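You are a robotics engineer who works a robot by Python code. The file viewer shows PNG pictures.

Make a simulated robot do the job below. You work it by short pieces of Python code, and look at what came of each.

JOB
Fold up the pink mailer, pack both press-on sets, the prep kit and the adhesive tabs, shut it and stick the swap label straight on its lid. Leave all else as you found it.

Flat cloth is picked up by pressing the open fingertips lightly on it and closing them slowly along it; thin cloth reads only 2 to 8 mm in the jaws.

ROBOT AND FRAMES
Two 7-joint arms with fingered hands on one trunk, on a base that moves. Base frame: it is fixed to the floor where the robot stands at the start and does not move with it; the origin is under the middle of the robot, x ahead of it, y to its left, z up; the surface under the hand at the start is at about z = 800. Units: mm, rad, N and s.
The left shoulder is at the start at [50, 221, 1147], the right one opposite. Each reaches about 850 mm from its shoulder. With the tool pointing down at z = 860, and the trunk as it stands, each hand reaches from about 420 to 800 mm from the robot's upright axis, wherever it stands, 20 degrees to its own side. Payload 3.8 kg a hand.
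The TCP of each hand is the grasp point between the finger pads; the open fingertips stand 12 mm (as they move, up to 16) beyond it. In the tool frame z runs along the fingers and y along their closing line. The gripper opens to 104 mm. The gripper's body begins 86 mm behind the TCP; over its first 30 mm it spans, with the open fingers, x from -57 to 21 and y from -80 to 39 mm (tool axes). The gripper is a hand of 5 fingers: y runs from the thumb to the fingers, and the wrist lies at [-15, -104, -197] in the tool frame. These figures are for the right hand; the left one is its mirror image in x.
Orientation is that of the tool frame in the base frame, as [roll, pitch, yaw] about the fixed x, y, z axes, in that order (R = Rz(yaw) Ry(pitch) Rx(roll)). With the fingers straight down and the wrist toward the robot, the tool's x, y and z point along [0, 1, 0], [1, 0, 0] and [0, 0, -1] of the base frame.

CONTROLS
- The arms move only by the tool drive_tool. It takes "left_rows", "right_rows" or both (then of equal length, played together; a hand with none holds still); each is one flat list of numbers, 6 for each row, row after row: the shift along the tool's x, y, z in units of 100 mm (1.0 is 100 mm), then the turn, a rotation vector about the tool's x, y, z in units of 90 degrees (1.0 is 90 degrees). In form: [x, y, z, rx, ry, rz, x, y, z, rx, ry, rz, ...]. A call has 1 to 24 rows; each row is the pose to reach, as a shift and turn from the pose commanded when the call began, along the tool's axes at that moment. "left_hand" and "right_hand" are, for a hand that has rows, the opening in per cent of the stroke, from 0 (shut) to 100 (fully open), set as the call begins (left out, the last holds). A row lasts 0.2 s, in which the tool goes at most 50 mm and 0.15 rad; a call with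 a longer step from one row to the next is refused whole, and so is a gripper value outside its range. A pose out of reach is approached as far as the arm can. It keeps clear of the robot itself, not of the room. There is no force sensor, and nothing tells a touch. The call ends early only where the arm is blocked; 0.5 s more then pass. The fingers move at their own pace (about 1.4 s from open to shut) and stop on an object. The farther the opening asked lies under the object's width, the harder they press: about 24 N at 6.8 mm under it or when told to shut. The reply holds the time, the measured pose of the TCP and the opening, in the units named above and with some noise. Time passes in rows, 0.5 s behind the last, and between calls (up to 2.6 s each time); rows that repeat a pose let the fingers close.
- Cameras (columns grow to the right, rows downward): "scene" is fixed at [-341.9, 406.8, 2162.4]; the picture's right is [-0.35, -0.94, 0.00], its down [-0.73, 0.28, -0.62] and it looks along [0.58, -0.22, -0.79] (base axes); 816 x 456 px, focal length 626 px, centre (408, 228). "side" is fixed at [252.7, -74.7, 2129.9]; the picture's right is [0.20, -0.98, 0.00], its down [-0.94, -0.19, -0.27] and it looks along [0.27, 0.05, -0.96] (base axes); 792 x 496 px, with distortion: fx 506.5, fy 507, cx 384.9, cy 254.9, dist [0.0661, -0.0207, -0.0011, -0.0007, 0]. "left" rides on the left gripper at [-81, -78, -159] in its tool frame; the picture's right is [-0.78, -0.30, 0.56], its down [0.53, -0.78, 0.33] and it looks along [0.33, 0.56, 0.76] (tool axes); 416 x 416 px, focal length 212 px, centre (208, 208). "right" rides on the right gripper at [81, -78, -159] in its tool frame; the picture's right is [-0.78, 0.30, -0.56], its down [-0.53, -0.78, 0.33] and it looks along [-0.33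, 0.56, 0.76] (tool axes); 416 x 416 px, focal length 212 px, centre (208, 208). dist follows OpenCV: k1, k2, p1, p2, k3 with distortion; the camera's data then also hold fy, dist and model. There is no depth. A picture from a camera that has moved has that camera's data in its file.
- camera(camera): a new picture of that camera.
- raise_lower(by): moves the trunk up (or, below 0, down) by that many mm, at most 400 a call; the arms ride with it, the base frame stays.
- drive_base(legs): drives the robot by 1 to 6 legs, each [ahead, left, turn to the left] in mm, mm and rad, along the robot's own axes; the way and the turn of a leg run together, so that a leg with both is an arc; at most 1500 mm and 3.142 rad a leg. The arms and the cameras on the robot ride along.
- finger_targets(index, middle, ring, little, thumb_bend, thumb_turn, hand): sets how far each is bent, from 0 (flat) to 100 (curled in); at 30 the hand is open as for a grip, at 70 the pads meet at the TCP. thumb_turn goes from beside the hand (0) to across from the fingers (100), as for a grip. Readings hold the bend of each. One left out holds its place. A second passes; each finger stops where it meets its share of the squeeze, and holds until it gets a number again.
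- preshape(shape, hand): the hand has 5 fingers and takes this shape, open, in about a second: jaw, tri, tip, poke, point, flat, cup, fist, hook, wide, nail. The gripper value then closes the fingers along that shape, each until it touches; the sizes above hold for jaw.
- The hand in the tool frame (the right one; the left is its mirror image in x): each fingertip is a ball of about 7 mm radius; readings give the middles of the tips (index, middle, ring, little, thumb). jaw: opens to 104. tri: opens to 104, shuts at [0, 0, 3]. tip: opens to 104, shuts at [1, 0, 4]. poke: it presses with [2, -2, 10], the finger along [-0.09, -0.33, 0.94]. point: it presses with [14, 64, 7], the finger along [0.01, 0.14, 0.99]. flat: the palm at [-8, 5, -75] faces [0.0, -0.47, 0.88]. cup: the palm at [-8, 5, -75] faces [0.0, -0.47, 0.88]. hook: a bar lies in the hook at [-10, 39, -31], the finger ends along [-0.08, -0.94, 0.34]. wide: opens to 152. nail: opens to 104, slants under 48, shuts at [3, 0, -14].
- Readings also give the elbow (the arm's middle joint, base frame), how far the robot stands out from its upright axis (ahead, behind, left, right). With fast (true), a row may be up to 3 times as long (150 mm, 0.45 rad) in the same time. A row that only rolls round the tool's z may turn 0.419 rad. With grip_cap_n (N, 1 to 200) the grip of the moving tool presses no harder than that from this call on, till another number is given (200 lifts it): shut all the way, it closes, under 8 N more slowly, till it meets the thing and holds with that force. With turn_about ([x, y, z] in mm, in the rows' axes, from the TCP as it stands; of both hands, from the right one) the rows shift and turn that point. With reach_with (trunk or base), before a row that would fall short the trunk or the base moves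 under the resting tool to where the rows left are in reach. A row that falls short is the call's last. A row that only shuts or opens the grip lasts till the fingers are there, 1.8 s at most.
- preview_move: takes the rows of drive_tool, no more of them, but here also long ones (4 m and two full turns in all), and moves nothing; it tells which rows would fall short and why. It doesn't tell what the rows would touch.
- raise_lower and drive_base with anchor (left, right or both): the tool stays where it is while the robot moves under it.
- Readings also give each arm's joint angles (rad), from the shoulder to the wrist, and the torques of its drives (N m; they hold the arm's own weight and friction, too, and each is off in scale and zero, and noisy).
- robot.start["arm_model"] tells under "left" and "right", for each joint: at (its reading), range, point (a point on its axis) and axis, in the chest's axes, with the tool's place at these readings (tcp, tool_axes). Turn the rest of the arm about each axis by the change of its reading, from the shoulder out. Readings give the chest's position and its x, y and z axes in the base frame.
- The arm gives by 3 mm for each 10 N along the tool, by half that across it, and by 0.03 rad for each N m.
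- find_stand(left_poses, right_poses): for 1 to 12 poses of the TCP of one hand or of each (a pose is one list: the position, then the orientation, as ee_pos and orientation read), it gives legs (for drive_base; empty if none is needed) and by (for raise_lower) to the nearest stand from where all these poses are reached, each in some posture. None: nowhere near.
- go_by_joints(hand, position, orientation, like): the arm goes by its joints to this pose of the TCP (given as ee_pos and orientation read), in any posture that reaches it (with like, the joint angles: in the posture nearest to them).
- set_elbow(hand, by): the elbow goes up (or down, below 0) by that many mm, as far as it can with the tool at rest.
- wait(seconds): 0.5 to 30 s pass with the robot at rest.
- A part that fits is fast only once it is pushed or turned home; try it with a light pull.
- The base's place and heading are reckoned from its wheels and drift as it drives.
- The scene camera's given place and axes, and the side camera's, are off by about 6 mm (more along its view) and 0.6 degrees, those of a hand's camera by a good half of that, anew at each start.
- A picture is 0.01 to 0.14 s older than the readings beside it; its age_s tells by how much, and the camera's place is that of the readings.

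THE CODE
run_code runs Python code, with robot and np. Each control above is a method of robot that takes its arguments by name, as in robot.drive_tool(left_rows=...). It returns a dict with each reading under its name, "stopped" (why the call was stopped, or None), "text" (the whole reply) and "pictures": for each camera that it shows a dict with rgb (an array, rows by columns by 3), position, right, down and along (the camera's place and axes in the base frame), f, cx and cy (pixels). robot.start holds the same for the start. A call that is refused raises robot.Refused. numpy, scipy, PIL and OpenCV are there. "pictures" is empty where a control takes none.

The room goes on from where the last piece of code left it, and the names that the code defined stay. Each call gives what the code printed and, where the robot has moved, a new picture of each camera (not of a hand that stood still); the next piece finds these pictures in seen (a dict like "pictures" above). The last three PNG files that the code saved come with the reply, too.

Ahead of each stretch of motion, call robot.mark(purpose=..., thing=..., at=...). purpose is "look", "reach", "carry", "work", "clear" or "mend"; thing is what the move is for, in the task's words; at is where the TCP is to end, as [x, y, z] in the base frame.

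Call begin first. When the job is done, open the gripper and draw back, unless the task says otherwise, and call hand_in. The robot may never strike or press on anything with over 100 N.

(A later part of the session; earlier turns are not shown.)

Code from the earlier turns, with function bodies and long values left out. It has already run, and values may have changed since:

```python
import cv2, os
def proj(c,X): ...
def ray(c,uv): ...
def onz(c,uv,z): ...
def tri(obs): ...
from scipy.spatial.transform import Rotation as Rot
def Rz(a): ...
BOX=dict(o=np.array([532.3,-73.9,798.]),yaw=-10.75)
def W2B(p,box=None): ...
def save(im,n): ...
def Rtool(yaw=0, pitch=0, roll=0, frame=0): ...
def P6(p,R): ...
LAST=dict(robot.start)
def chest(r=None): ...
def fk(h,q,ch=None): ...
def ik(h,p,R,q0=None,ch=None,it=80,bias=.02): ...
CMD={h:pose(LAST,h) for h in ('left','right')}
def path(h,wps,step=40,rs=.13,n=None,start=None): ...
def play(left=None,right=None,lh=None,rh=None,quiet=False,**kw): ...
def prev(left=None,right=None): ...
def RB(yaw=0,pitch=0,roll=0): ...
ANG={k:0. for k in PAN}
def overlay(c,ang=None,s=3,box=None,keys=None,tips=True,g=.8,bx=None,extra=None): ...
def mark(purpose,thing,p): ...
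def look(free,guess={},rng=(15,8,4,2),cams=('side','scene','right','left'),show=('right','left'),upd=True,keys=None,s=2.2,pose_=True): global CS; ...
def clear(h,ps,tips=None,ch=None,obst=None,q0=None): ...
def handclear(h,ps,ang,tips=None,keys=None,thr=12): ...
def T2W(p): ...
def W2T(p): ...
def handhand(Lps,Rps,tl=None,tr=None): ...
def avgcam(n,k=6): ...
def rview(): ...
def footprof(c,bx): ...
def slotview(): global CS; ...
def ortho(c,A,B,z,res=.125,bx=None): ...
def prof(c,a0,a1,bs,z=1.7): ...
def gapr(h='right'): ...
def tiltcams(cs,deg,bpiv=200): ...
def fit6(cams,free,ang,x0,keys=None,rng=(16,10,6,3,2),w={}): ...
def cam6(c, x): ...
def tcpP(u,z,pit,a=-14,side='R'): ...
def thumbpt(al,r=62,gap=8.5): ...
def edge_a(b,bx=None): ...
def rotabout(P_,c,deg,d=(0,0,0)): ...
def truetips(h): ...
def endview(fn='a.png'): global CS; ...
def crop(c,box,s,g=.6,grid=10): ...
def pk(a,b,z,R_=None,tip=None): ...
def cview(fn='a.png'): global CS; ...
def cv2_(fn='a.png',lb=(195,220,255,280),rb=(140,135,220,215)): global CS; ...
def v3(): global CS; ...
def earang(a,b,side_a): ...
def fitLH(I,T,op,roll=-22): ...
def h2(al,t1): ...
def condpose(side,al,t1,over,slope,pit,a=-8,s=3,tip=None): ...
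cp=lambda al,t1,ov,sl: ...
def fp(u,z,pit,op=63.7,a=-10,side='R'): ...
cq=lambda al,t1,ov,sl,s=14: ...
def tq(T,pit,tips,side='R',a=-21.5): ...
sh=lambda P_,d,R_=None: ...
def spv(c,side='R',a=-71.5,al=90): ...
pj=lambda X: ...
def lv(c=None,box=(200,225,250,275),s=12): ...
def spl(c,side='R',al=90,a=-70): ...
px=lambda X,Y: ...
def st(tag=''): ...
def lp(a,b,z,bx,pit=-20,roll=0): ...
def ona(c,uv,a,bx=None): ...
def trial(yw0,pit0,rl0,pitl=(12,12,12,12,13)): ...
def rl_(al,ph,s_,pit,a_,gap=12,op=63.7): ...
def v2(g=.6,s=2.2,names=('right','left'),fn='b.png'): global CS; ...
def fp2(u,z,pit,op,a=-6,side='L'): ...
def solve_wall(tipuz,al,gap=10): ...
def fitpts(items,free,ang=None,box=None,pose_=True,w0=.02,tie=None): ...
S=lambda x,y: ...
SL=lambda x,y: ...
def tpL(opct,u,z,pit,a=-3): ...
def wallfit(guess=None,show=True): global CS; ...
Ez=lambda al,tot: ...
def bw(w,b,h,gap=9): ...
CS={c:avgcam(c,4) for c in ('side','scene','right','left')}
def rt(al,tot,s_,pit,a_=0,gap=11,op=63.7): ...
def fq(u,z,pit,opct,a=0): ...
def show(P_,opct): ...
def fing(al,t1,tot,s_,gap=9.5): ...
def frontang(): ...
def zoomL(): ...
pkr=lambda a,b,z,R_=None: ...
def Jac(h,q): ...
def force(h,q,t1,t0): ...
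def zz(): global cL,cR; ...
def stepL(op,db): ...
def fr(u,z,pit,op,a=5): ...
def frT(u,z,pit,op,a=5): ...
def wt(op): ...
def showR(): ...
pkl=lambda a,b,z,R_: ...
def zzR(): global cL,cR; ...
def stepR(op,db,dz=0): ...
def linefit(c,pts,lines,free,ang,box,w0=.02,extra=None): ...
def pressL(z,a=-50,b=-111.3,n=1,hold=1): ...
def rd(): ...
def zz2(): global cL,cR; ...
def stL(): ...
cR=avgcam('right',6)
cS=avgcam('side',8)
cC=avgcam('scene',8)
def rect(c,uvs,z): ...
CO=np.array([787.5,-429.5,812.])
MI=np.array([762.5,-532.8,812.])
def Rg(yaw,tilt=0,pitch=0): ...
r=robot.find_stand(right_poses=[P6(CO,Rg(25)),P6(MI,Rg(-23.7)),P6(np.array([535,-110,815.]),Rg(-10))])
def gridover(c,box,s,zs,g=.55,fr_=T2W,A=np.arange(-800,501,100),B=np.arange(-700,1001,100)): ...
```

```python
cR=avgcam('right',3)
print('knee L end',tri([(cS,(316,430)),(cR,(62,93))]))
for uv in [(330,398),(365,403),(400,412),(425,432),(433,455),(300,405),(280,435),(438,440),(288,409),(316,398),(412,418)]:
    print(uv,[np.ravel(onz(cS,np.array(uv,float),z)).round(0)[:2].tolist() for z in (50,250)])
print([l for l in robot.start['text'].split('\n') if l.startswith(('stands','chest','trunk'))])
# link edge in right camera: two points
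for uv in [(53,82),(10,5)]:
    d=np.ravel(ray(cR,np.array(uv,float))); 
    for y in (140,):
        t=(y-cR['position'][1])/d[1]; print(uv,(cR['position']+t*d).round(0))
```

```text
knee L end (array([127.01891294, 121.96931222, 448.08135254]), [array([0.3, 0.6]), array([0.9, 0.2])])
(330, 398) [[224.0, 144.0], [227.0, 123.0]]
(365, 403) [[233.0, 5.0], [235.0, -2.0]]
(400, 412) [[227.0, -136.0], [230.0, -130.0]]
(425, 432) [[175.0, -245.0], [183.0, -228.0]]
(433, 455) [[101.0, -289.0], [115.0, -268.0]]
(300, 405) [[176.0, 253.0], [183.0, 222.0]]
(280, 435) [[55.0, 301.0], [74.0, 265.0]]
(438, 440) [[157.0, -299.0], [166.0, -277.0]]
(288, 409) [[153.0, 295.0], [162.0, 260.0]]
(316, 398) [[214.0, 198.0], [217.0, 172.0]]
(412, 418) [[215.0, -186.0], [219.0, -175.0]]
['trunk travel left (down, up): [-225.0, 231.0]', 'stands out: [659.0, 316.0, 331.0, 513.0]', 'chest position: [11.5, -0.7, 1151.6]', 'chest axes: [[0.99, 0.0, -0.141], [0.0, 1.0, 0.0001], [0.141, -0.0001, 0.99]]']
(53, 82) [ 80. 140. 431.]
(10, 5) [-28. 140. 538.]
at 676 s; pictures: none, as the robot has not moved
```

```python
CH0=chest(); B0=np.array(LAST['robot x, y, heading'],float)
def chat(x,y,hd,ch=None,b0=None):
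    ch=ch or CH0; b0=B0 if b0 is None else b0
    R=Rz(hd-np.degrees(b0[2])); return np.array([x,y,0])+R@(ch[0]-[b0[0],b0[1],0]),R@ch[1]
def rolled(yaw,t):  # tilt about the closing line, t>0: wrist toward the index side (right hand)
    return Rtool(yaw,0,0)@Rot.from_euler('y',-t,degrees=True).as_matrix()
print(rolled(90,20)@np.array([0,0,-100.]))
qR=np.array(LAST['right_joint angles'])
for st in [(130,-140,15),(160,-140,15),(180,-150,10),(200,-150,0),(150,-170,20)]:
    ch=chat(*st); s=fk('right',qR,ch)[2][1]; print(st,s.round(0))
    for nm,p,R in [('co115',CO,rolled(115,15)),('co115,0',CO,rolled(115,0)),('co-65',CO,rolled(-65,0)),('mi',MI,rolled(66.5,0)),('mi15',MI,rolled(66.5,15)),('box',np.array([540,-112,815.]),rolled(85,0)),('boxup',np.array([535,-112,905.]),rolled(85,15))]:
        q,e,er,pts=ik('right',p,R,q0=qR,ch=ch,it=100); print('   ',nm,round(e,1),round(er,1),q.round(2),'d',np.linalg.norm(pts[5]-s).round(0),'elbow',pts[3].round(0))
```

```text
[-3.42020143e+01  7.59437276e-15  9.39692621e+01]
(130, -140, 15) [ 235. -340. 1148.]
    co115 0.0 0.0 [ 1.19  0.78 -0.72  0.51  1.67 -1.64 -2.24] d 615.0 elbow [ 480. -472. 1057.]
    co115,0 27.5 2.3 [ 1.3   0.64 -0.56  0.33  1.27 -1.84 -2.15] d 621.0 elbow [ 502. -435. 1075.]
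    co-65 64.3 71.9 [ 2.15  0.81 -2.55  1.46  1.38 -1.13 -2.98] d 502.0 elbow [ 482. -482. 1217.]
    mi 0.0 0.0 [ 0.84  0.99 -0.36  0.77  1.62 -1.43 -1.44] d 597.0 elbow [ 421. -538. 1038.]
    mi15 0.0 0.0 [ 0.38  1.04 -0.    1.18  1.56 -1.19 -1.42] d 548.0 elbow [ 361. -566. 1011.]
    box 0.0 0.0 [ 0.61  0.85 -0.78  2.1   1.14 -1.13 -0.34] d 361.0 elbow [ 398. -509.  972.]
    boxup 0.0 0.0 [ 0.82  0.95 -0.84  2.37  1.   -1.2  -0.12] d 289.0 elbow [ 421. -524. 1015.]
(160, -140, 15) [ 265. -340. 1148.]
    co115 0.0 0.0 [ 0.98  0.94 -0.68  0.87  1.78 -1.58 -2.1 ] d 587.0 elbow [ 472. -518. 1042.]
    co115,0 0.1 0.0 [ 1.37  0.62 -0.87  0.19  1.54 -1.79 -2.21] d 623.0 elbow [ 538. -424. 1083.]
    co-65 80.2 69.2 [ 2.22  0.88 -2.55  1.6   1.33 -1.17 -2.98] d 475.0 elbow [ 499. -500. 1224.]
    mi 0.0 0.0 [ 0.57  1.08 -0.21  1.01  1.69 -1.39 -1.37] d 572.0 elbow [ 414. -564. 1031.]
    mi15 0.0 0.0 [ 0.15  1.05  0.17  1.34  1.58 -1.17 -1.38] d 523.0 elbow [ 360. -580. 1009.]
    box 0.0 0.0 [ 0.55  0.87 -0.77  2.2   1.08 -1.13 -0.27] d 336.0 elbow [ 416. -517.  970.]
    boxup 0.0 0.0 [ 0.79  0.97 -0.85  2.47  0.94 -1.22 -0.05] d 263.0 elbow [ 446. -528. 1015.]
(180, -150, 10) [ 267. -358. 1148.]
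    co115 0.0 0.0 [ 1.02  0.88 -0.76  0.94  1.78 -1.55 -2.05] d 579.0 elbow [ 471. -538. 1037.]
    co115,0 0.0 0.0 [ 1.31  0.65 -1.01  0.49  1.72 -1.74 -2.05] d 616.0 elbow [ 524. -473. 1067.]
    co-65 0.0 0.0 [ 0.58  0.06  0.12  1.56 -0.59 -1.69  1.  ] d 484.0 elbow [ 420. -353.  898.]
    mi 0.0 0.0 [ 0.66  1.04 -0.33  1.09  1.67 -1.37 -1.31] d 561.0 elbow [ 410. -583. 1026.]
    mi15 0.0 0.0 [ 0.27  1.04 -0.    1.4   1.55 -1.15 -1.32] d 512.0 elbow [ 358. -598. 1007.]
    box 0.0 0.0 [ 0.66  0.77 -0.92  2.18  1.04 -1.16 -0.24] d 341.0 elbow [ 425. -519.  961.]
    boxup 0.0 0.0 [ 0.93  0.84 -1.02  2.44  0.91 -1.25 -0.  ] d 270.0 elbow [ 461. -528. 1009.]
(200, -150, 0) [ 249. -370. 1148.]
    co115 0.0 0.0 [ 1.18  0.65 -0.9   0.82  1.74 -1.56 -2.07] d 592.0 elbow [ 471. -529. 1040.]
    co115,0 6.8 0.5 [ 1.37  0.36 -0.81  0.3   1.42 -1.79 -2.12] d 622.0 elbow [ 521. -452. 1074.]
    co-65 0.0 0.0 [ 0.65  0.04 -0.13  1.47 -0.51 -1.72  1.09] d 501.0 elbow [ 418. -379.  909.]
    mi 0.0 0.0 [ 0.93  0.86 -0.6   1.02  1.62 -1.38 -1.31] d 570.0 elbow [ 410. -582. 1023.]
    mi15 0.0 0.0 [ 0.62  0.93 -0.35  1.35  1.49 -1.18 -1.31] d 521.0 elbow [ 358. -598.  999.]
    box 0.0 0.0 [ 0.8   0.6  -1.09  2.1   1.05 -1.18 -0.27] d 360.0 elbow [ 417. -515.  956.]
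    boxup 0.0 0.0 [ 1.06  0.66 -1.18  2.37  0.92 -1.25 -0.03] d 291.0 elbow [ 453. -527. 1007.]
(150, -170, 20) [ 272. -360. 1148.]
    co115 0.0 0.0 [ 0.83  1.02 -0.54  0.99  1.8  -1.54 -2.03] d 574.0 elbow [ 471. -545. 1037.]
    co115,0 0.0 0.0 [ 1.21  0.86 -0.93  0.58  1.78 -1.72 -2.01] d 611.0 elbow [ 522. -488. 1064.]
    co-65 80.3 66.9 [ 2.24  0.96 -2.55  1.63  1.31 -1.22 -2.98] d 469.0 elbow [ 508. -519. 1219.]
    mi 0.0 0.0 [ 0.31  1.12  0.02  1.13  1.7  -1.35 -1.29] d 556.0 elbow [ 409. -590. 1029.]
    mi15 0.0 0.0 [-0.05  1.02  0.38  1.43  1.53 -1.16 -1.31] d 507.0 elbow [ 358. -600. 1003.]
    box 0.0 0.0 [ 0.53  0.87 -0.74  2.19  1.04 -1.12 -0.2 ] d 338.0 elbow [ 435. -525.  969.]
    boxup 0.0 0.0 [ 0.8   0.97 -0.86  2.45  0.9  -1.24  0.03] d 267.0 elbow [ 470. -531. 1016.]
at 676 s; pictures: none, as the robot has not moved
```

```python
cS=avgcam('side',10); cC=avgcam('scene',10)
save(crop(cS,(20,40,370,260),5,.6,20),'a.png'); save(crop(cC,(20,90,370,350),5,.6,20),'b.png')
save(np.hstack([crop(cS,(115,85,175,145),15,.5,10),crop(cC,(95,205,155,265),15,.5,10)]),'c.png')
```

```text
at 676 s; pictures: a.png, b.png, c.png
```

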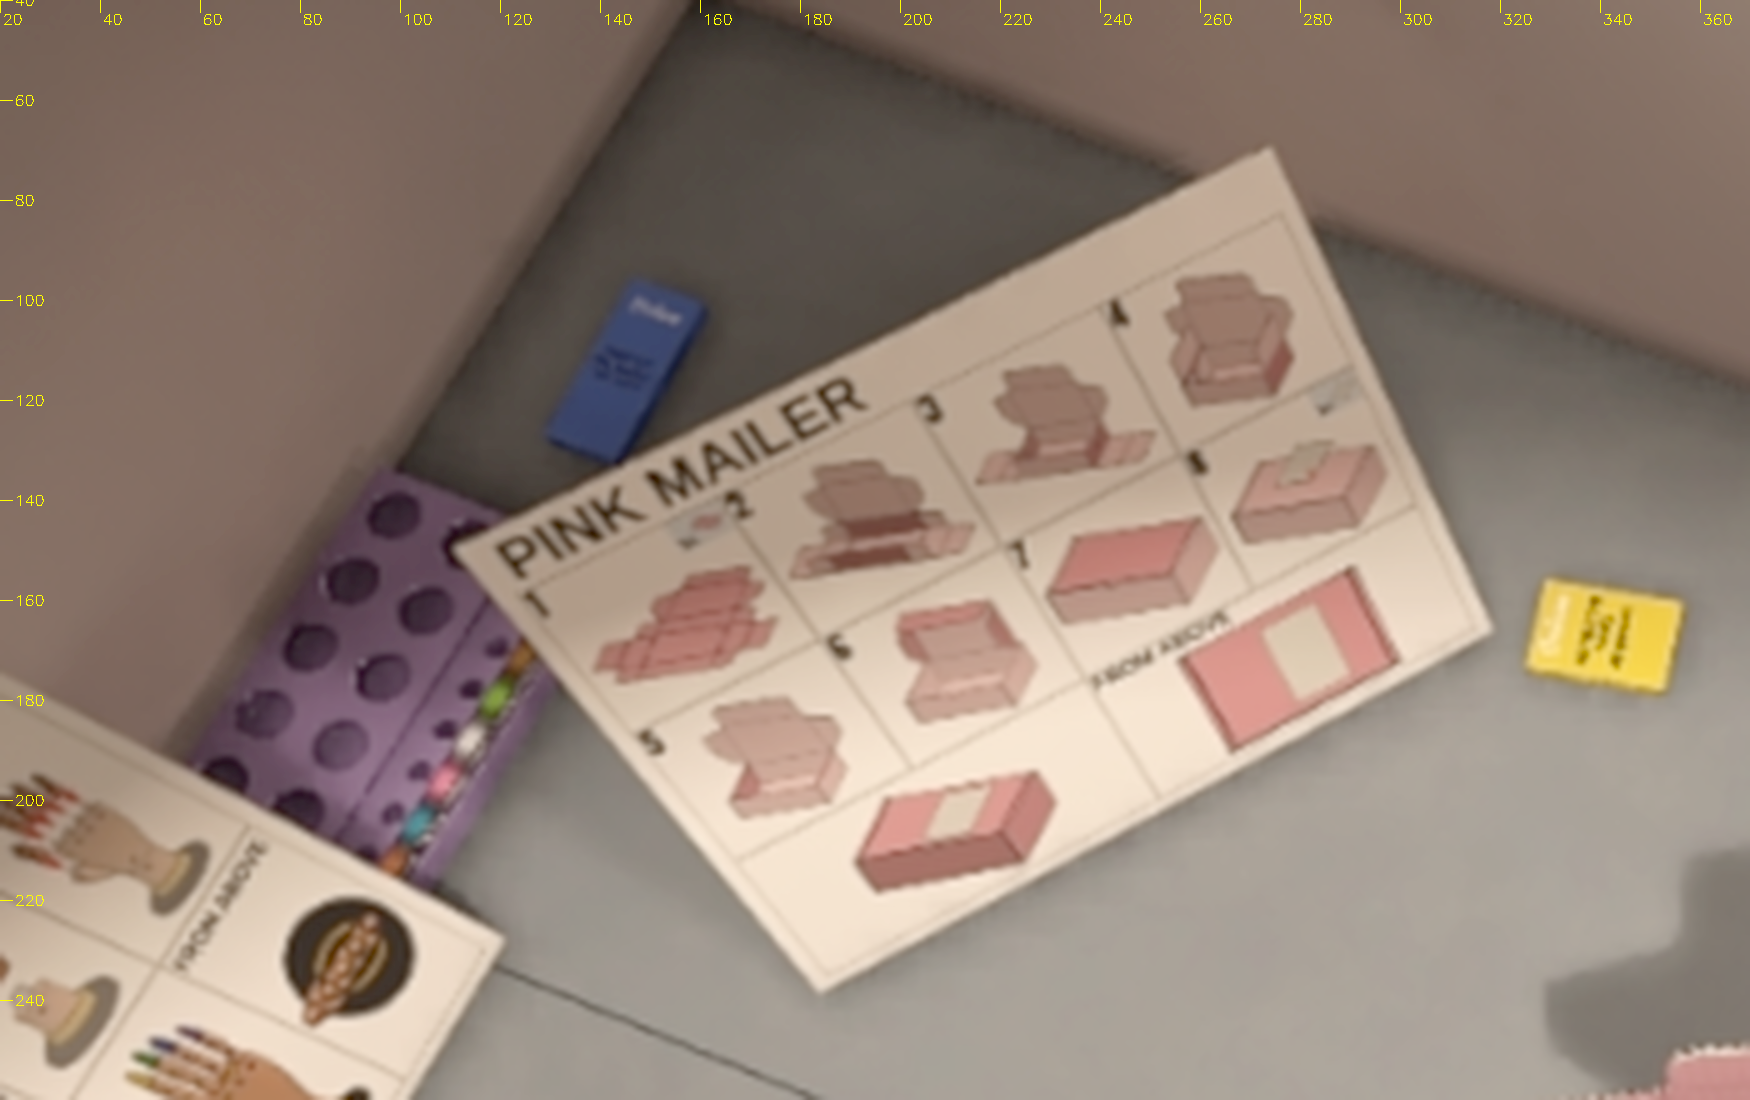

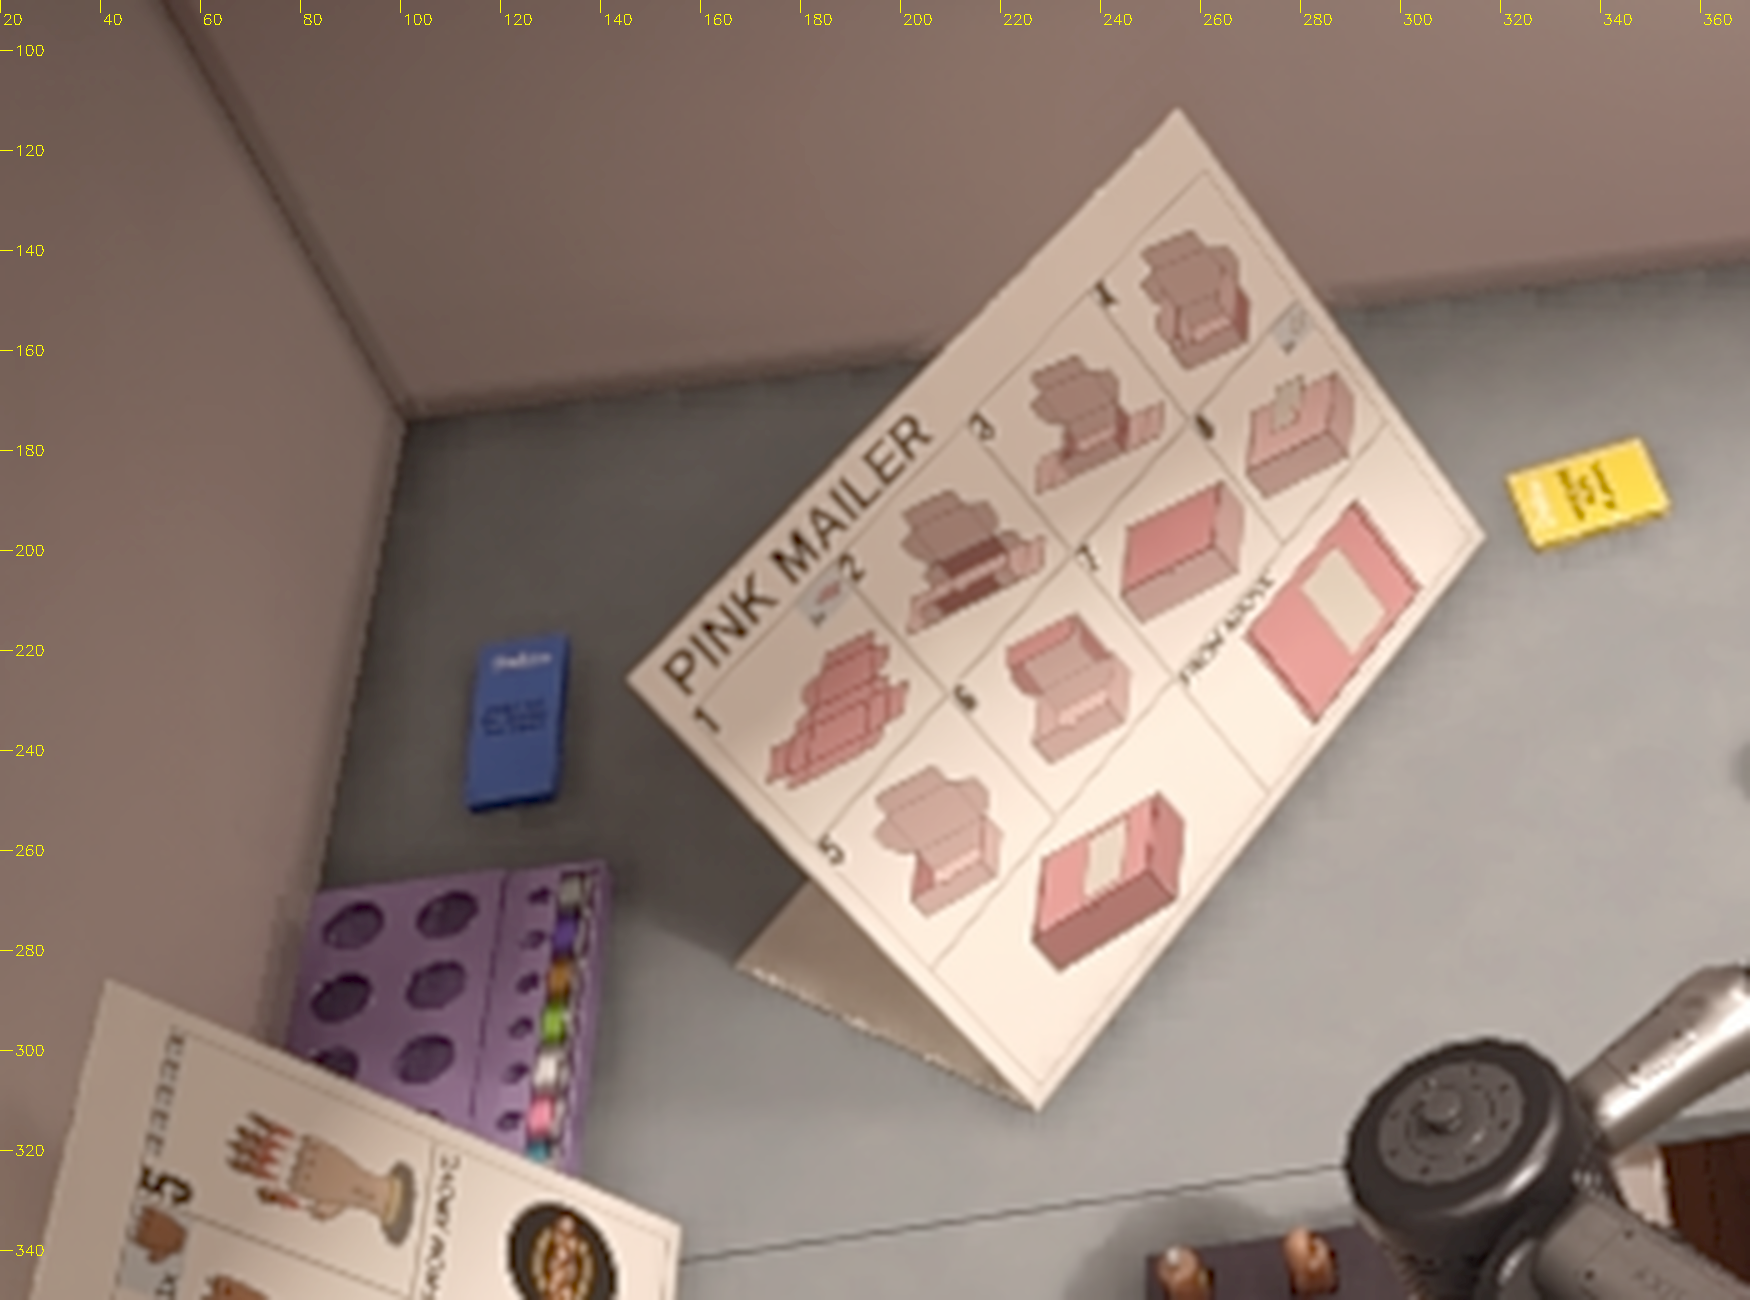

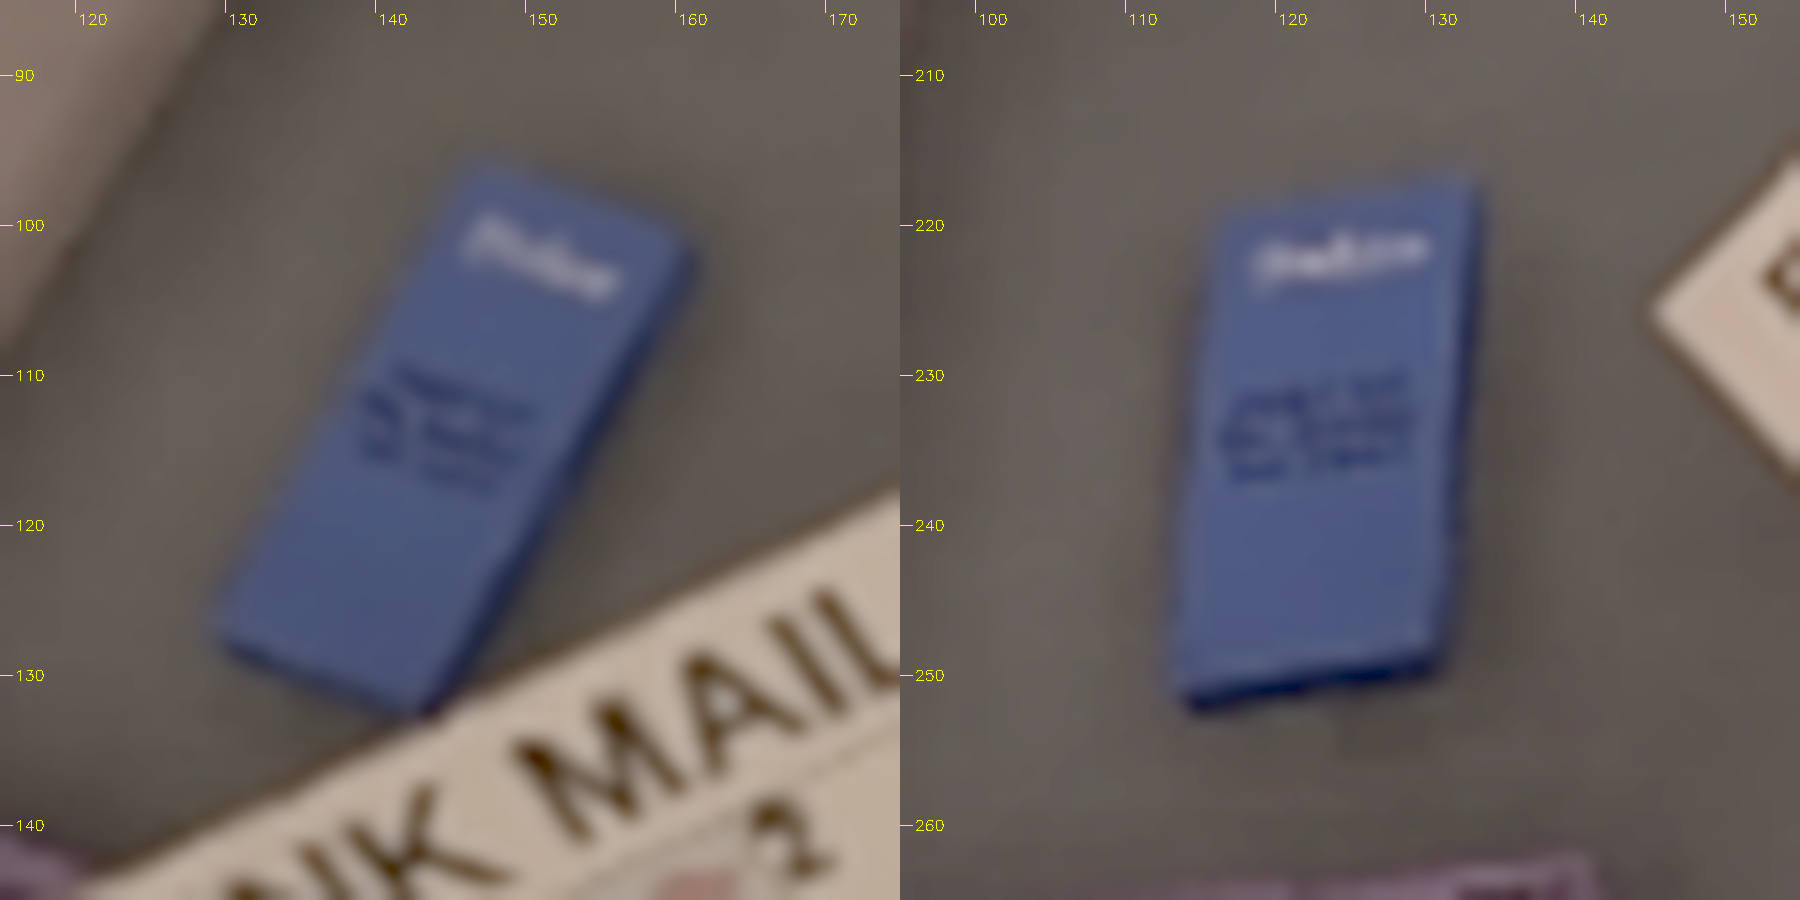

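```python
def T3(us,uc): 
    P_,r=tri([(cS,us),(cC,uc)]); t=W2T(P_); return P_,np.r_[t[:2],P_[2]].round(0),np.round(np.abs(np.array(r)).max(),1)
pp={'ridgeL':((110,149.5),(145,225.7)),'ridgeR':((274.3,69.3),(255.5,111.3)),'footL':((184,238.7),(227.7,312.3)),'footR':((318.7,166.3),(317,197.5)),
'kit FL':((146.5,95),(116,218.8)),'kit FR':((160.7,100.7),(133,216.3)),'kit NL':((129,127),(113,250.3)),'kit NR':((142,131.7),(130.7,248)),
'tray FL':((97,132.5),(82.5,268)),'pcard foot':((121,228),(156.3,335.5)),'tabs FL':((329,155.7),(321.5,184.7)),'tabs FR':((356.7,160),(348,177.5)),'tabs NR':((353.3,177.5),(354,191)),'tabs NL':((325,173),(326.7,198.7))}
PP={}
for k,(a,b) in pp.items(): P_,t,r=T3(a,b); PP[k]=P_; print(k,P_.round(0),'T',t,r)
for k,c,uv,z in [('backfoot',cC,(167,283),799),('tray FR',cC,(141,262),825),('corner',cC,(100.5,174),798),('corner',cS,(162,38),798),('wall',cC,(85,262),798),('wall',cS,(100,131),798),('pcard top',cC,(41,286),1065),('pcard top',cC,(41,286),1100)]:
    P_=np.ravel(onz(c,np.array(uv,float),z)); print(k,P_.round(0),W2T(P_).round(0))
save(crop(cS,(0,140,280,496),3,.6,20),'a.png'); save(crop(cC,(0,270,400,456),4,.6,20),'b.png')
```

```text
ridgeL [ 675.  655. 1065.] T [   5.  743. 1065.] 0.0
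ridgeR [ 961.  346. 1064.] T [ 343.  492. 1064.] 0.3
footL [565. 553. 801.] T [-84. 622. 801.] 0.0
footR [851. 244. 801.] T [254. 372. 801.] 0.0
kit FL [966. 786. 809.] T [266. 926. 809.] 0.0
kit FR [957. 741. 810.] T [265. 879. 810.] 0.1
kit NL [856. 802. 809.] T [155. 921. 809.] 0.2
kit NR [846. 758. 812.] T [154. 876. 812.] 0.5
tray FL [817. 877. 818.] T [102. 988. 818.] 0.4
pcard foot [560. 726. 803.] T [-122.  791.  803.] 0.0
tabs FL [885. 220. 811.] T [291. 355. 811.] 0.0
tabs FR [889. 140. 806.] T [311. 277. 806.] 0.2
tabs NR [836. 138. 803.] T [259. 265. 803.] 0.1
tabs NL [832. 220. 807.] T [240. 345. 807.] 0.0
backfoot [708. 683. 799.] [ 32. 777.   1.]
tray FR [778. 733. 825.] [ 91. 838.  27.]
corner [1169.  818.  798.] [459. 995.   0.]
corner [1170.  809.  798.] [462. 986.   0.]
wall [853. 878. 798.] [137. 995.   0.]
wall [831. 884. 798.] [115. 997.   0.]
pcard top [ 588.  874. 1065.] [-122.  942.  267.]
pcard top [ 559.  859. 1100.] [-148.  921.  302.]
at 676 s; pictures: a.png, b.png
```

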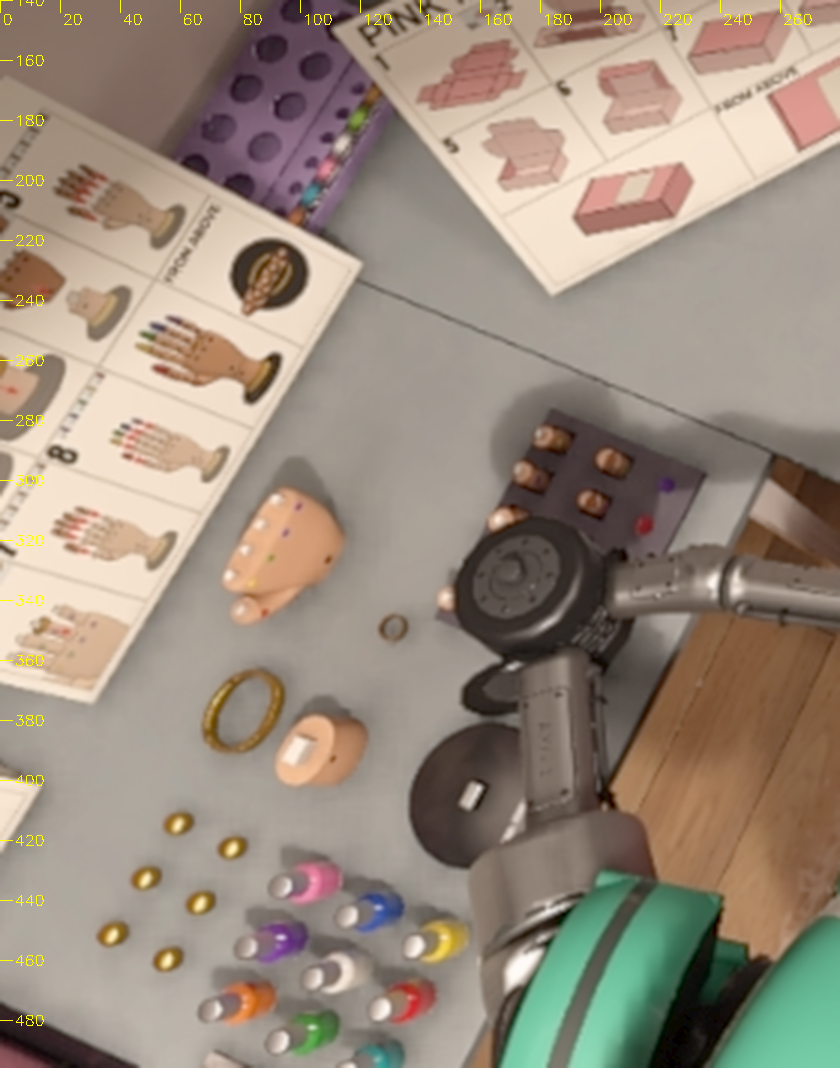

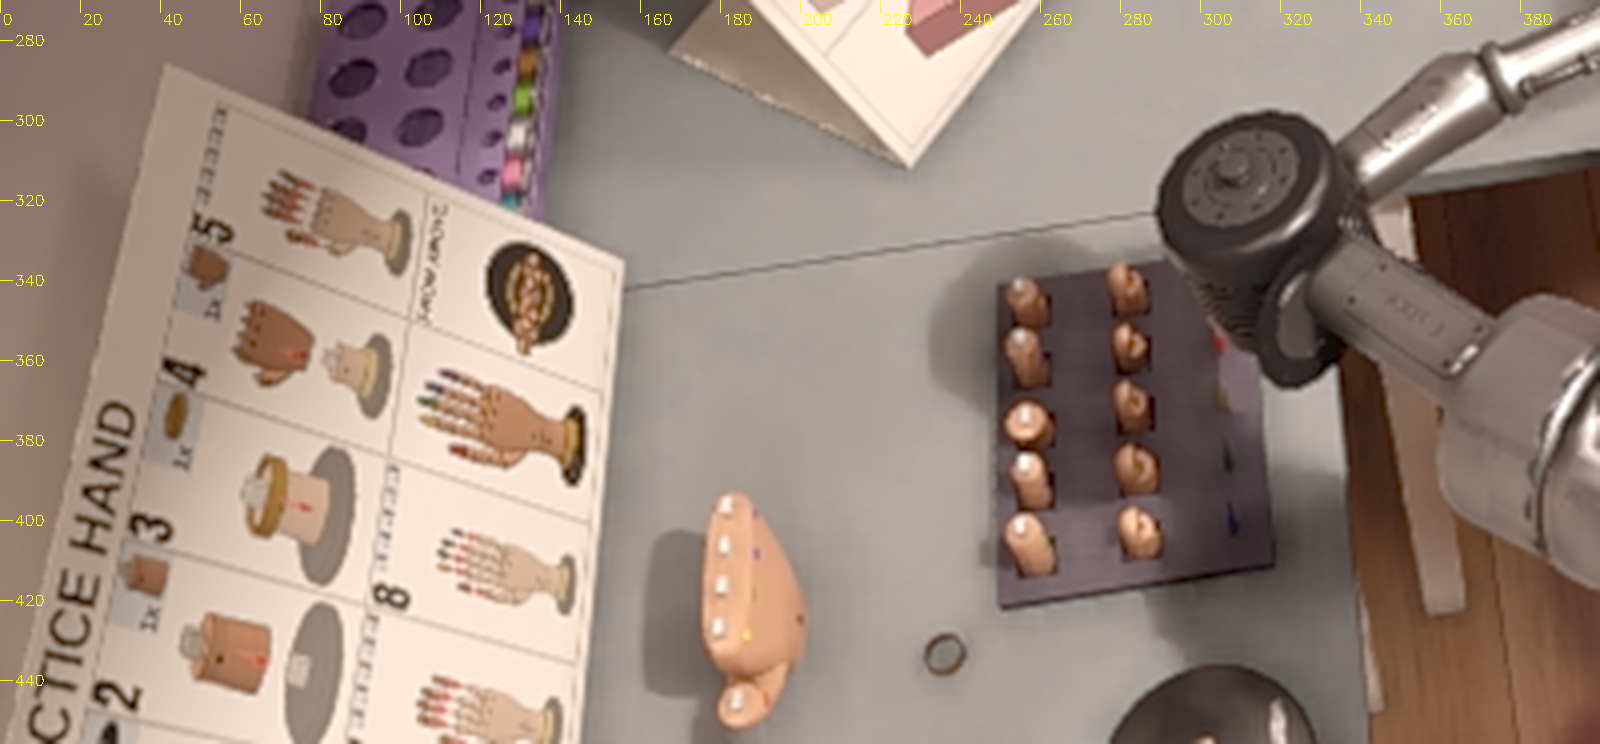

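```python
STA=(175,-150,18)
def rel2now(ps,st,now=None):
    now=np.array(LAST['robot x, y, heading'] if now is None else now,float)
    R=Rz(np.degrees(now[2])-st[2]); return (np.array([now[0],now[1],0])+R@(ps[0]-[st[0],st[1],0]),R@ps[1])
preCO=rel2now((np.r_[CO[:2],950.],rolled(115,0)),STA); print(preCO[0])
r0=CMD['right']; print(W2B(r0[0]))
Rw=[sh(r0,(-12,0,60)),sh(r0,(-22,-5,112)),(np.array([500,-300,950.]),preCO[1]),preCO]
Rp=path('right',Rw,step=42)
RP=RB(-15,40)
Lw=[(*pkl(-112,78,118,RP),40),(*pkl(-104,90,54,RP),30),(*pkl(-94,91,52,RP),12),(*pkl(-24,108,52,RP),12)]
Lp=path('left',Lw)
print(len(Rp),len(Lp))
for p in Rp[:5]: print(W2B(p[0]).round(0),handclear('right',p,ANG))
for p in Lp[:8]: print(W2B(p[0]).round(0),handclear('left',p,ANG))
o=clear('right',Rp); o=clear('left',Lp); t=prev(Lp,Rp); print(handhand(Lp[:len(Rp)],Rp[:len(Lp)],None,None))
```

```text
[ 496.3610598 -455.7999921  950.       ]
[   2.65539802 -118.16610213   24.        ]
10 15
[  -5. -118.   63.] {'spR': (12.0, 33), 'inR': (11.5, 28)}
[ -13. -120.  101.] {}
[ -21. -127.  136.] {}
[ -36. -163.  142.] {}
[ -51. -198.  147.] {}
[-65.  24. 145.] {}
[-75.  36. 140.] {}
[-85.  48. 135.] {}
[-95.  60. 130.] {}
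[-105.   71.  125.] {}
[-112.   82.  116.] {}
[-109.   87.   87.] {}
[-105.   93.   58.] {}
right n 10 ikerr 5.9 q [ 1.19  0.94 -0.53  0.92  1.61 -1.99 -1.73] elbow [ 221. -450. 1079.] min elbow z 984 {}
left n 15 ikerr 0.0 q [ 1.13  0.7  -1.79  2.22 -0.49 -1.59  1.74] elbow [ 248.  385. 1009.] min elbow z 976 {}
every row is in reach
77
at 676 s; pictures: scene, side
```

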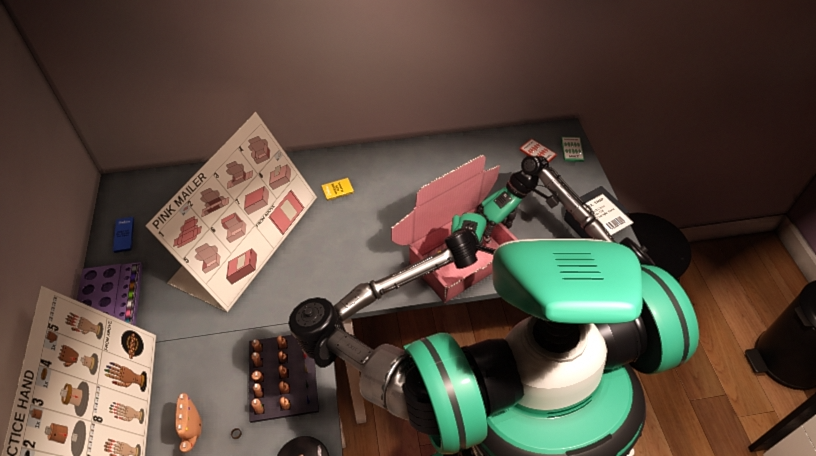

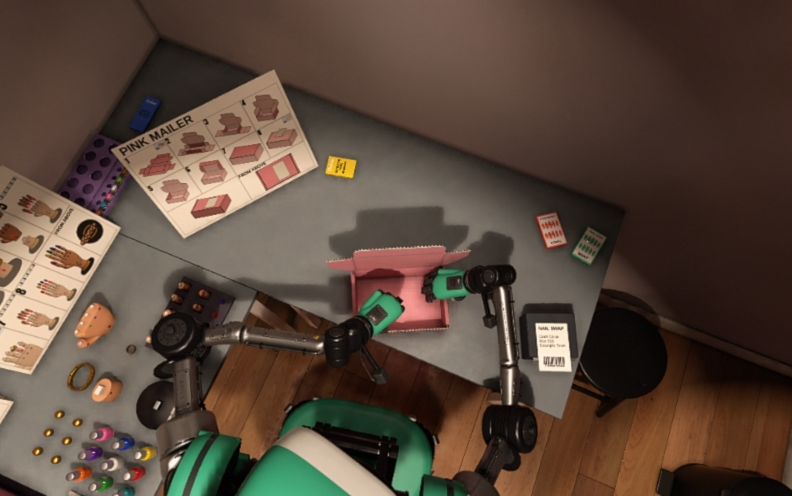

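```python
preCO=rel2now((np.r_[CO[:2],940.],rolled(115,12)),STA)
Rw=[sh(r0,(-12,0,60)),sh(r0,(-22,-5,112)),(np.array([500,-300,945.]),preCO[1]),preCO]
Rp=path('right',Rw,step=42)
mark('mend','pink mailer: push it back from the table edge',Lp[-1])
play(left=Lp,right=Rp)
ob=dict(BOX); BOX.update(o=np.array([540,-52,798.]),yaw=-3)
nb,na=look(['front','back','lid','flR','flL','tuck'],rng=(25,15,8,4,2),upd=False,show=('right','left'))
save(overlay(CS['side'],na,s=5,box=(310,210,520,360),bx=nb),'b.png')
```

```text
["left joints allow a turn about the tool's z of: [1.92, -1.745]", "right joints allow a turn about the tool's z of: [4.363, -1.396]"]
left box [-26.1 111.4  53.9] err(box ax) [-1.   0.4 -1.4] rot [ 0.2  0.2 -0.2] open 0.0 q [ 1.01  0.71 -1.68  2.23 -0.55 -1.55  1.67] tq [9.16, 1.4, 4.07, 5.57, -1.21, -0.33, 0.22]
   tips box [[-24.4, 108.5, 51.2], [-55.7, 129.3, 87.6], [-59.4, 146.3, 91.9], [-59.5, 159.8, 95.8], [-55.8, 113.4, 83.1]] bend [71.0, 93.0, 95.0, 96.0, 100.0, 100.0]
right box [-108.7 -390.3  143.8] err(box ax) [-0.2 -4.3  1.8] rot [ 0.1 -0.1 -0.2] open 43.1 q [ 0.91  1.03 -0.27  1.15  1.67 -1.87 -1.78] tq [10.65, 8.92, 6.78, 3.6, 0.81, 0.07, -0.07]
   tips box [[-110.3, -362.1, 138.3], [-93.8, -363.5, 141.6], [-79.1, -364.8, 149.6], [-66.2, -364.8, 164.3], [-112.1, -419.0, 141.1]] bend [54.0, 54.0, 54.0, 54.0, 54.0, 100.0]
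fit [537.2 -44.6 798. ] -0.19 {'front': np.float64(85.5), 'back': np.float64(81.2), 'lid': np.float64(12.6), 'flR': np.float64(-7.5), 'flL': np.float64(0.5), 'tuck': np.float64(-1.0)} n [181, 201, 172, 108] med 0.33
at 679 s; pictures: scene, right, left, side, a.png, b.png
```

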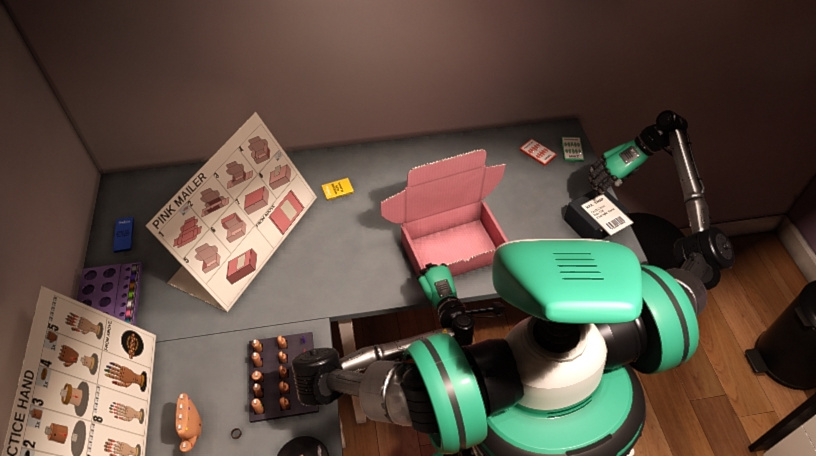

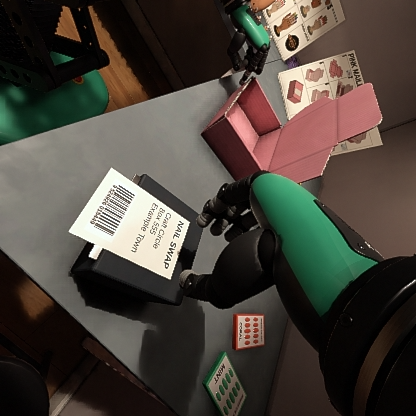

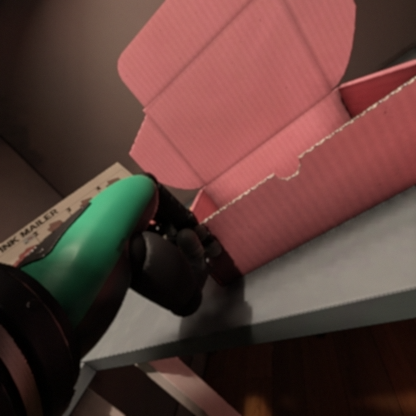

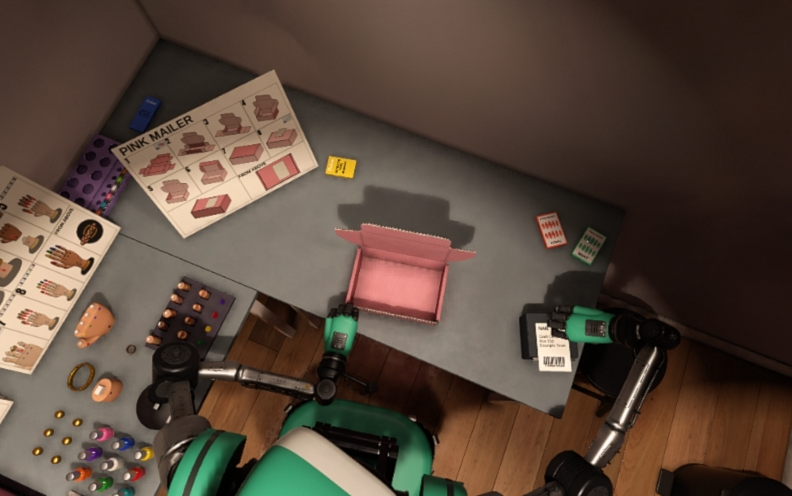

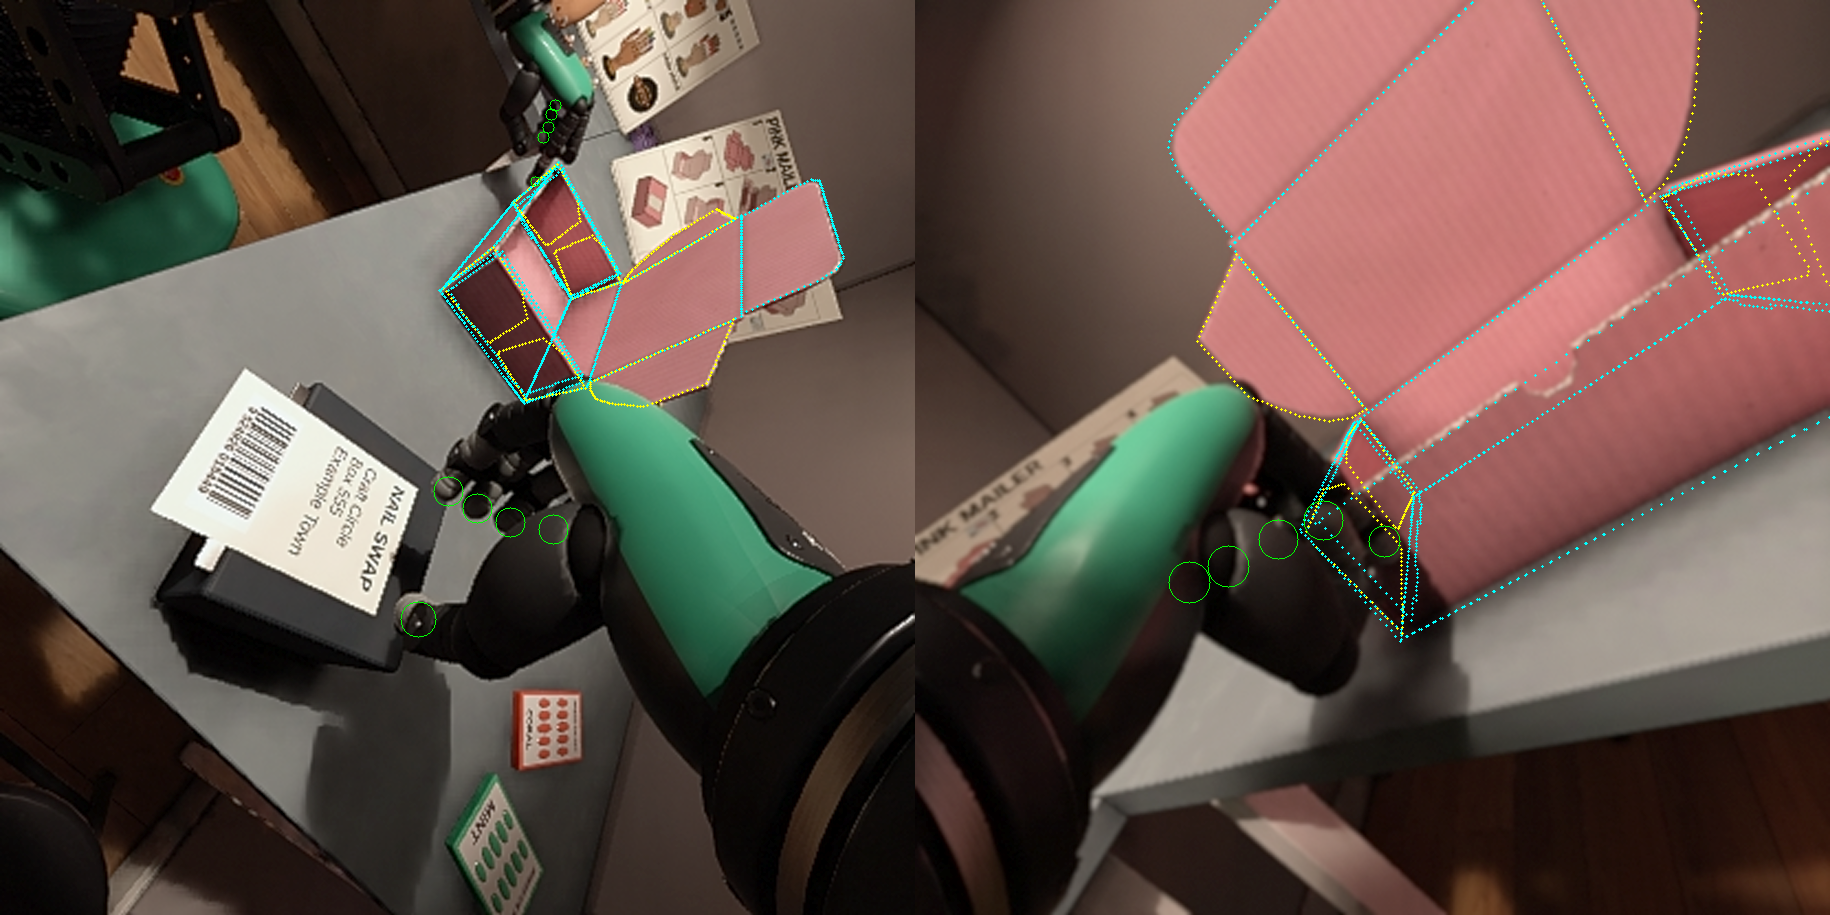

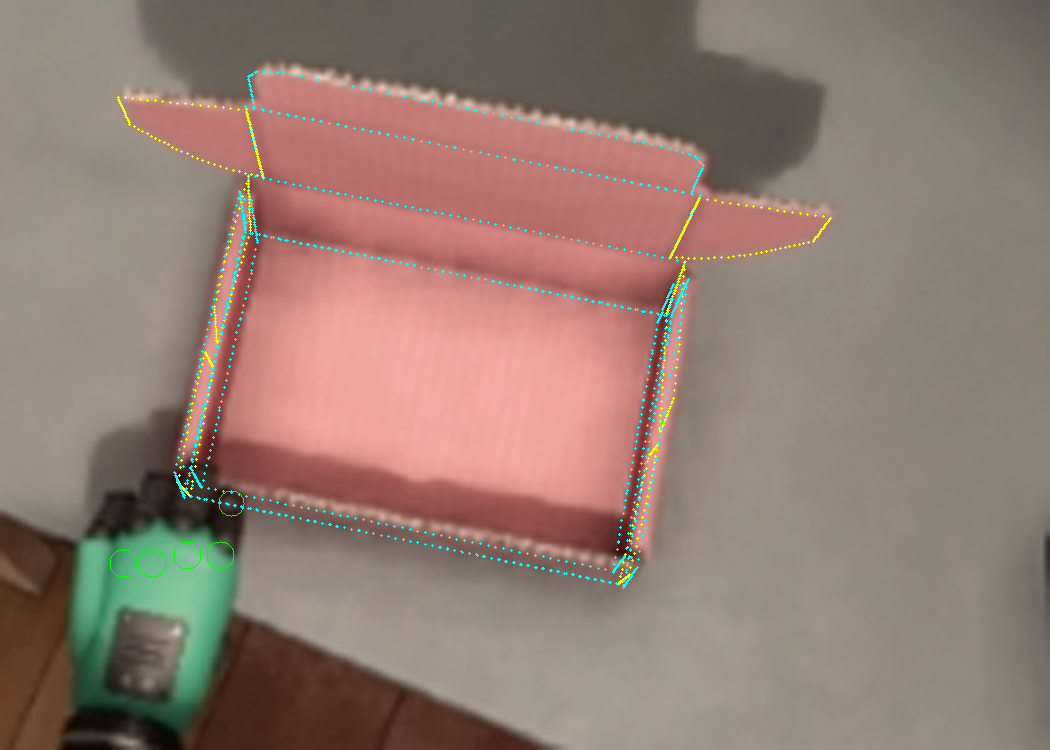

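```python
BOX.update(o=np.array([545,-46,798.]),yaw=-.2)
nb,na=look(['front','back','lid','flR','flL','tuck'],guess=dict(front=86,back=87,lid=6),rng=(5,3,2),upd=True,show=('right','left'))
LABC1=avgcam('right',8)
save(crop(LABC1,(50,150,230,320),9,.6,10),'b.png')
save(np.hstack([crop(LABC1,(0,0,160,160),6,.35,20),crop(LABC1,(190,300,290,416),8,.5,10)[:928].repeat(1,0)[np.linspace(0,927,960).astype(int)]]),'c.png')
```

```text
fit [541.1 -45.6 798. ] 0.25 {'front': np.float64(82.7), 'back': np.float64(84.1), 'lid': np.float64(9.8), 'flR': np.float64(-6.1), 'flL': np.float64(-0.1), 'tuck': np.float64(-0.7)} n [183, 188, 164, 119] med 0.32
at 679 s; pictures: a.png, b.png, c.png
```

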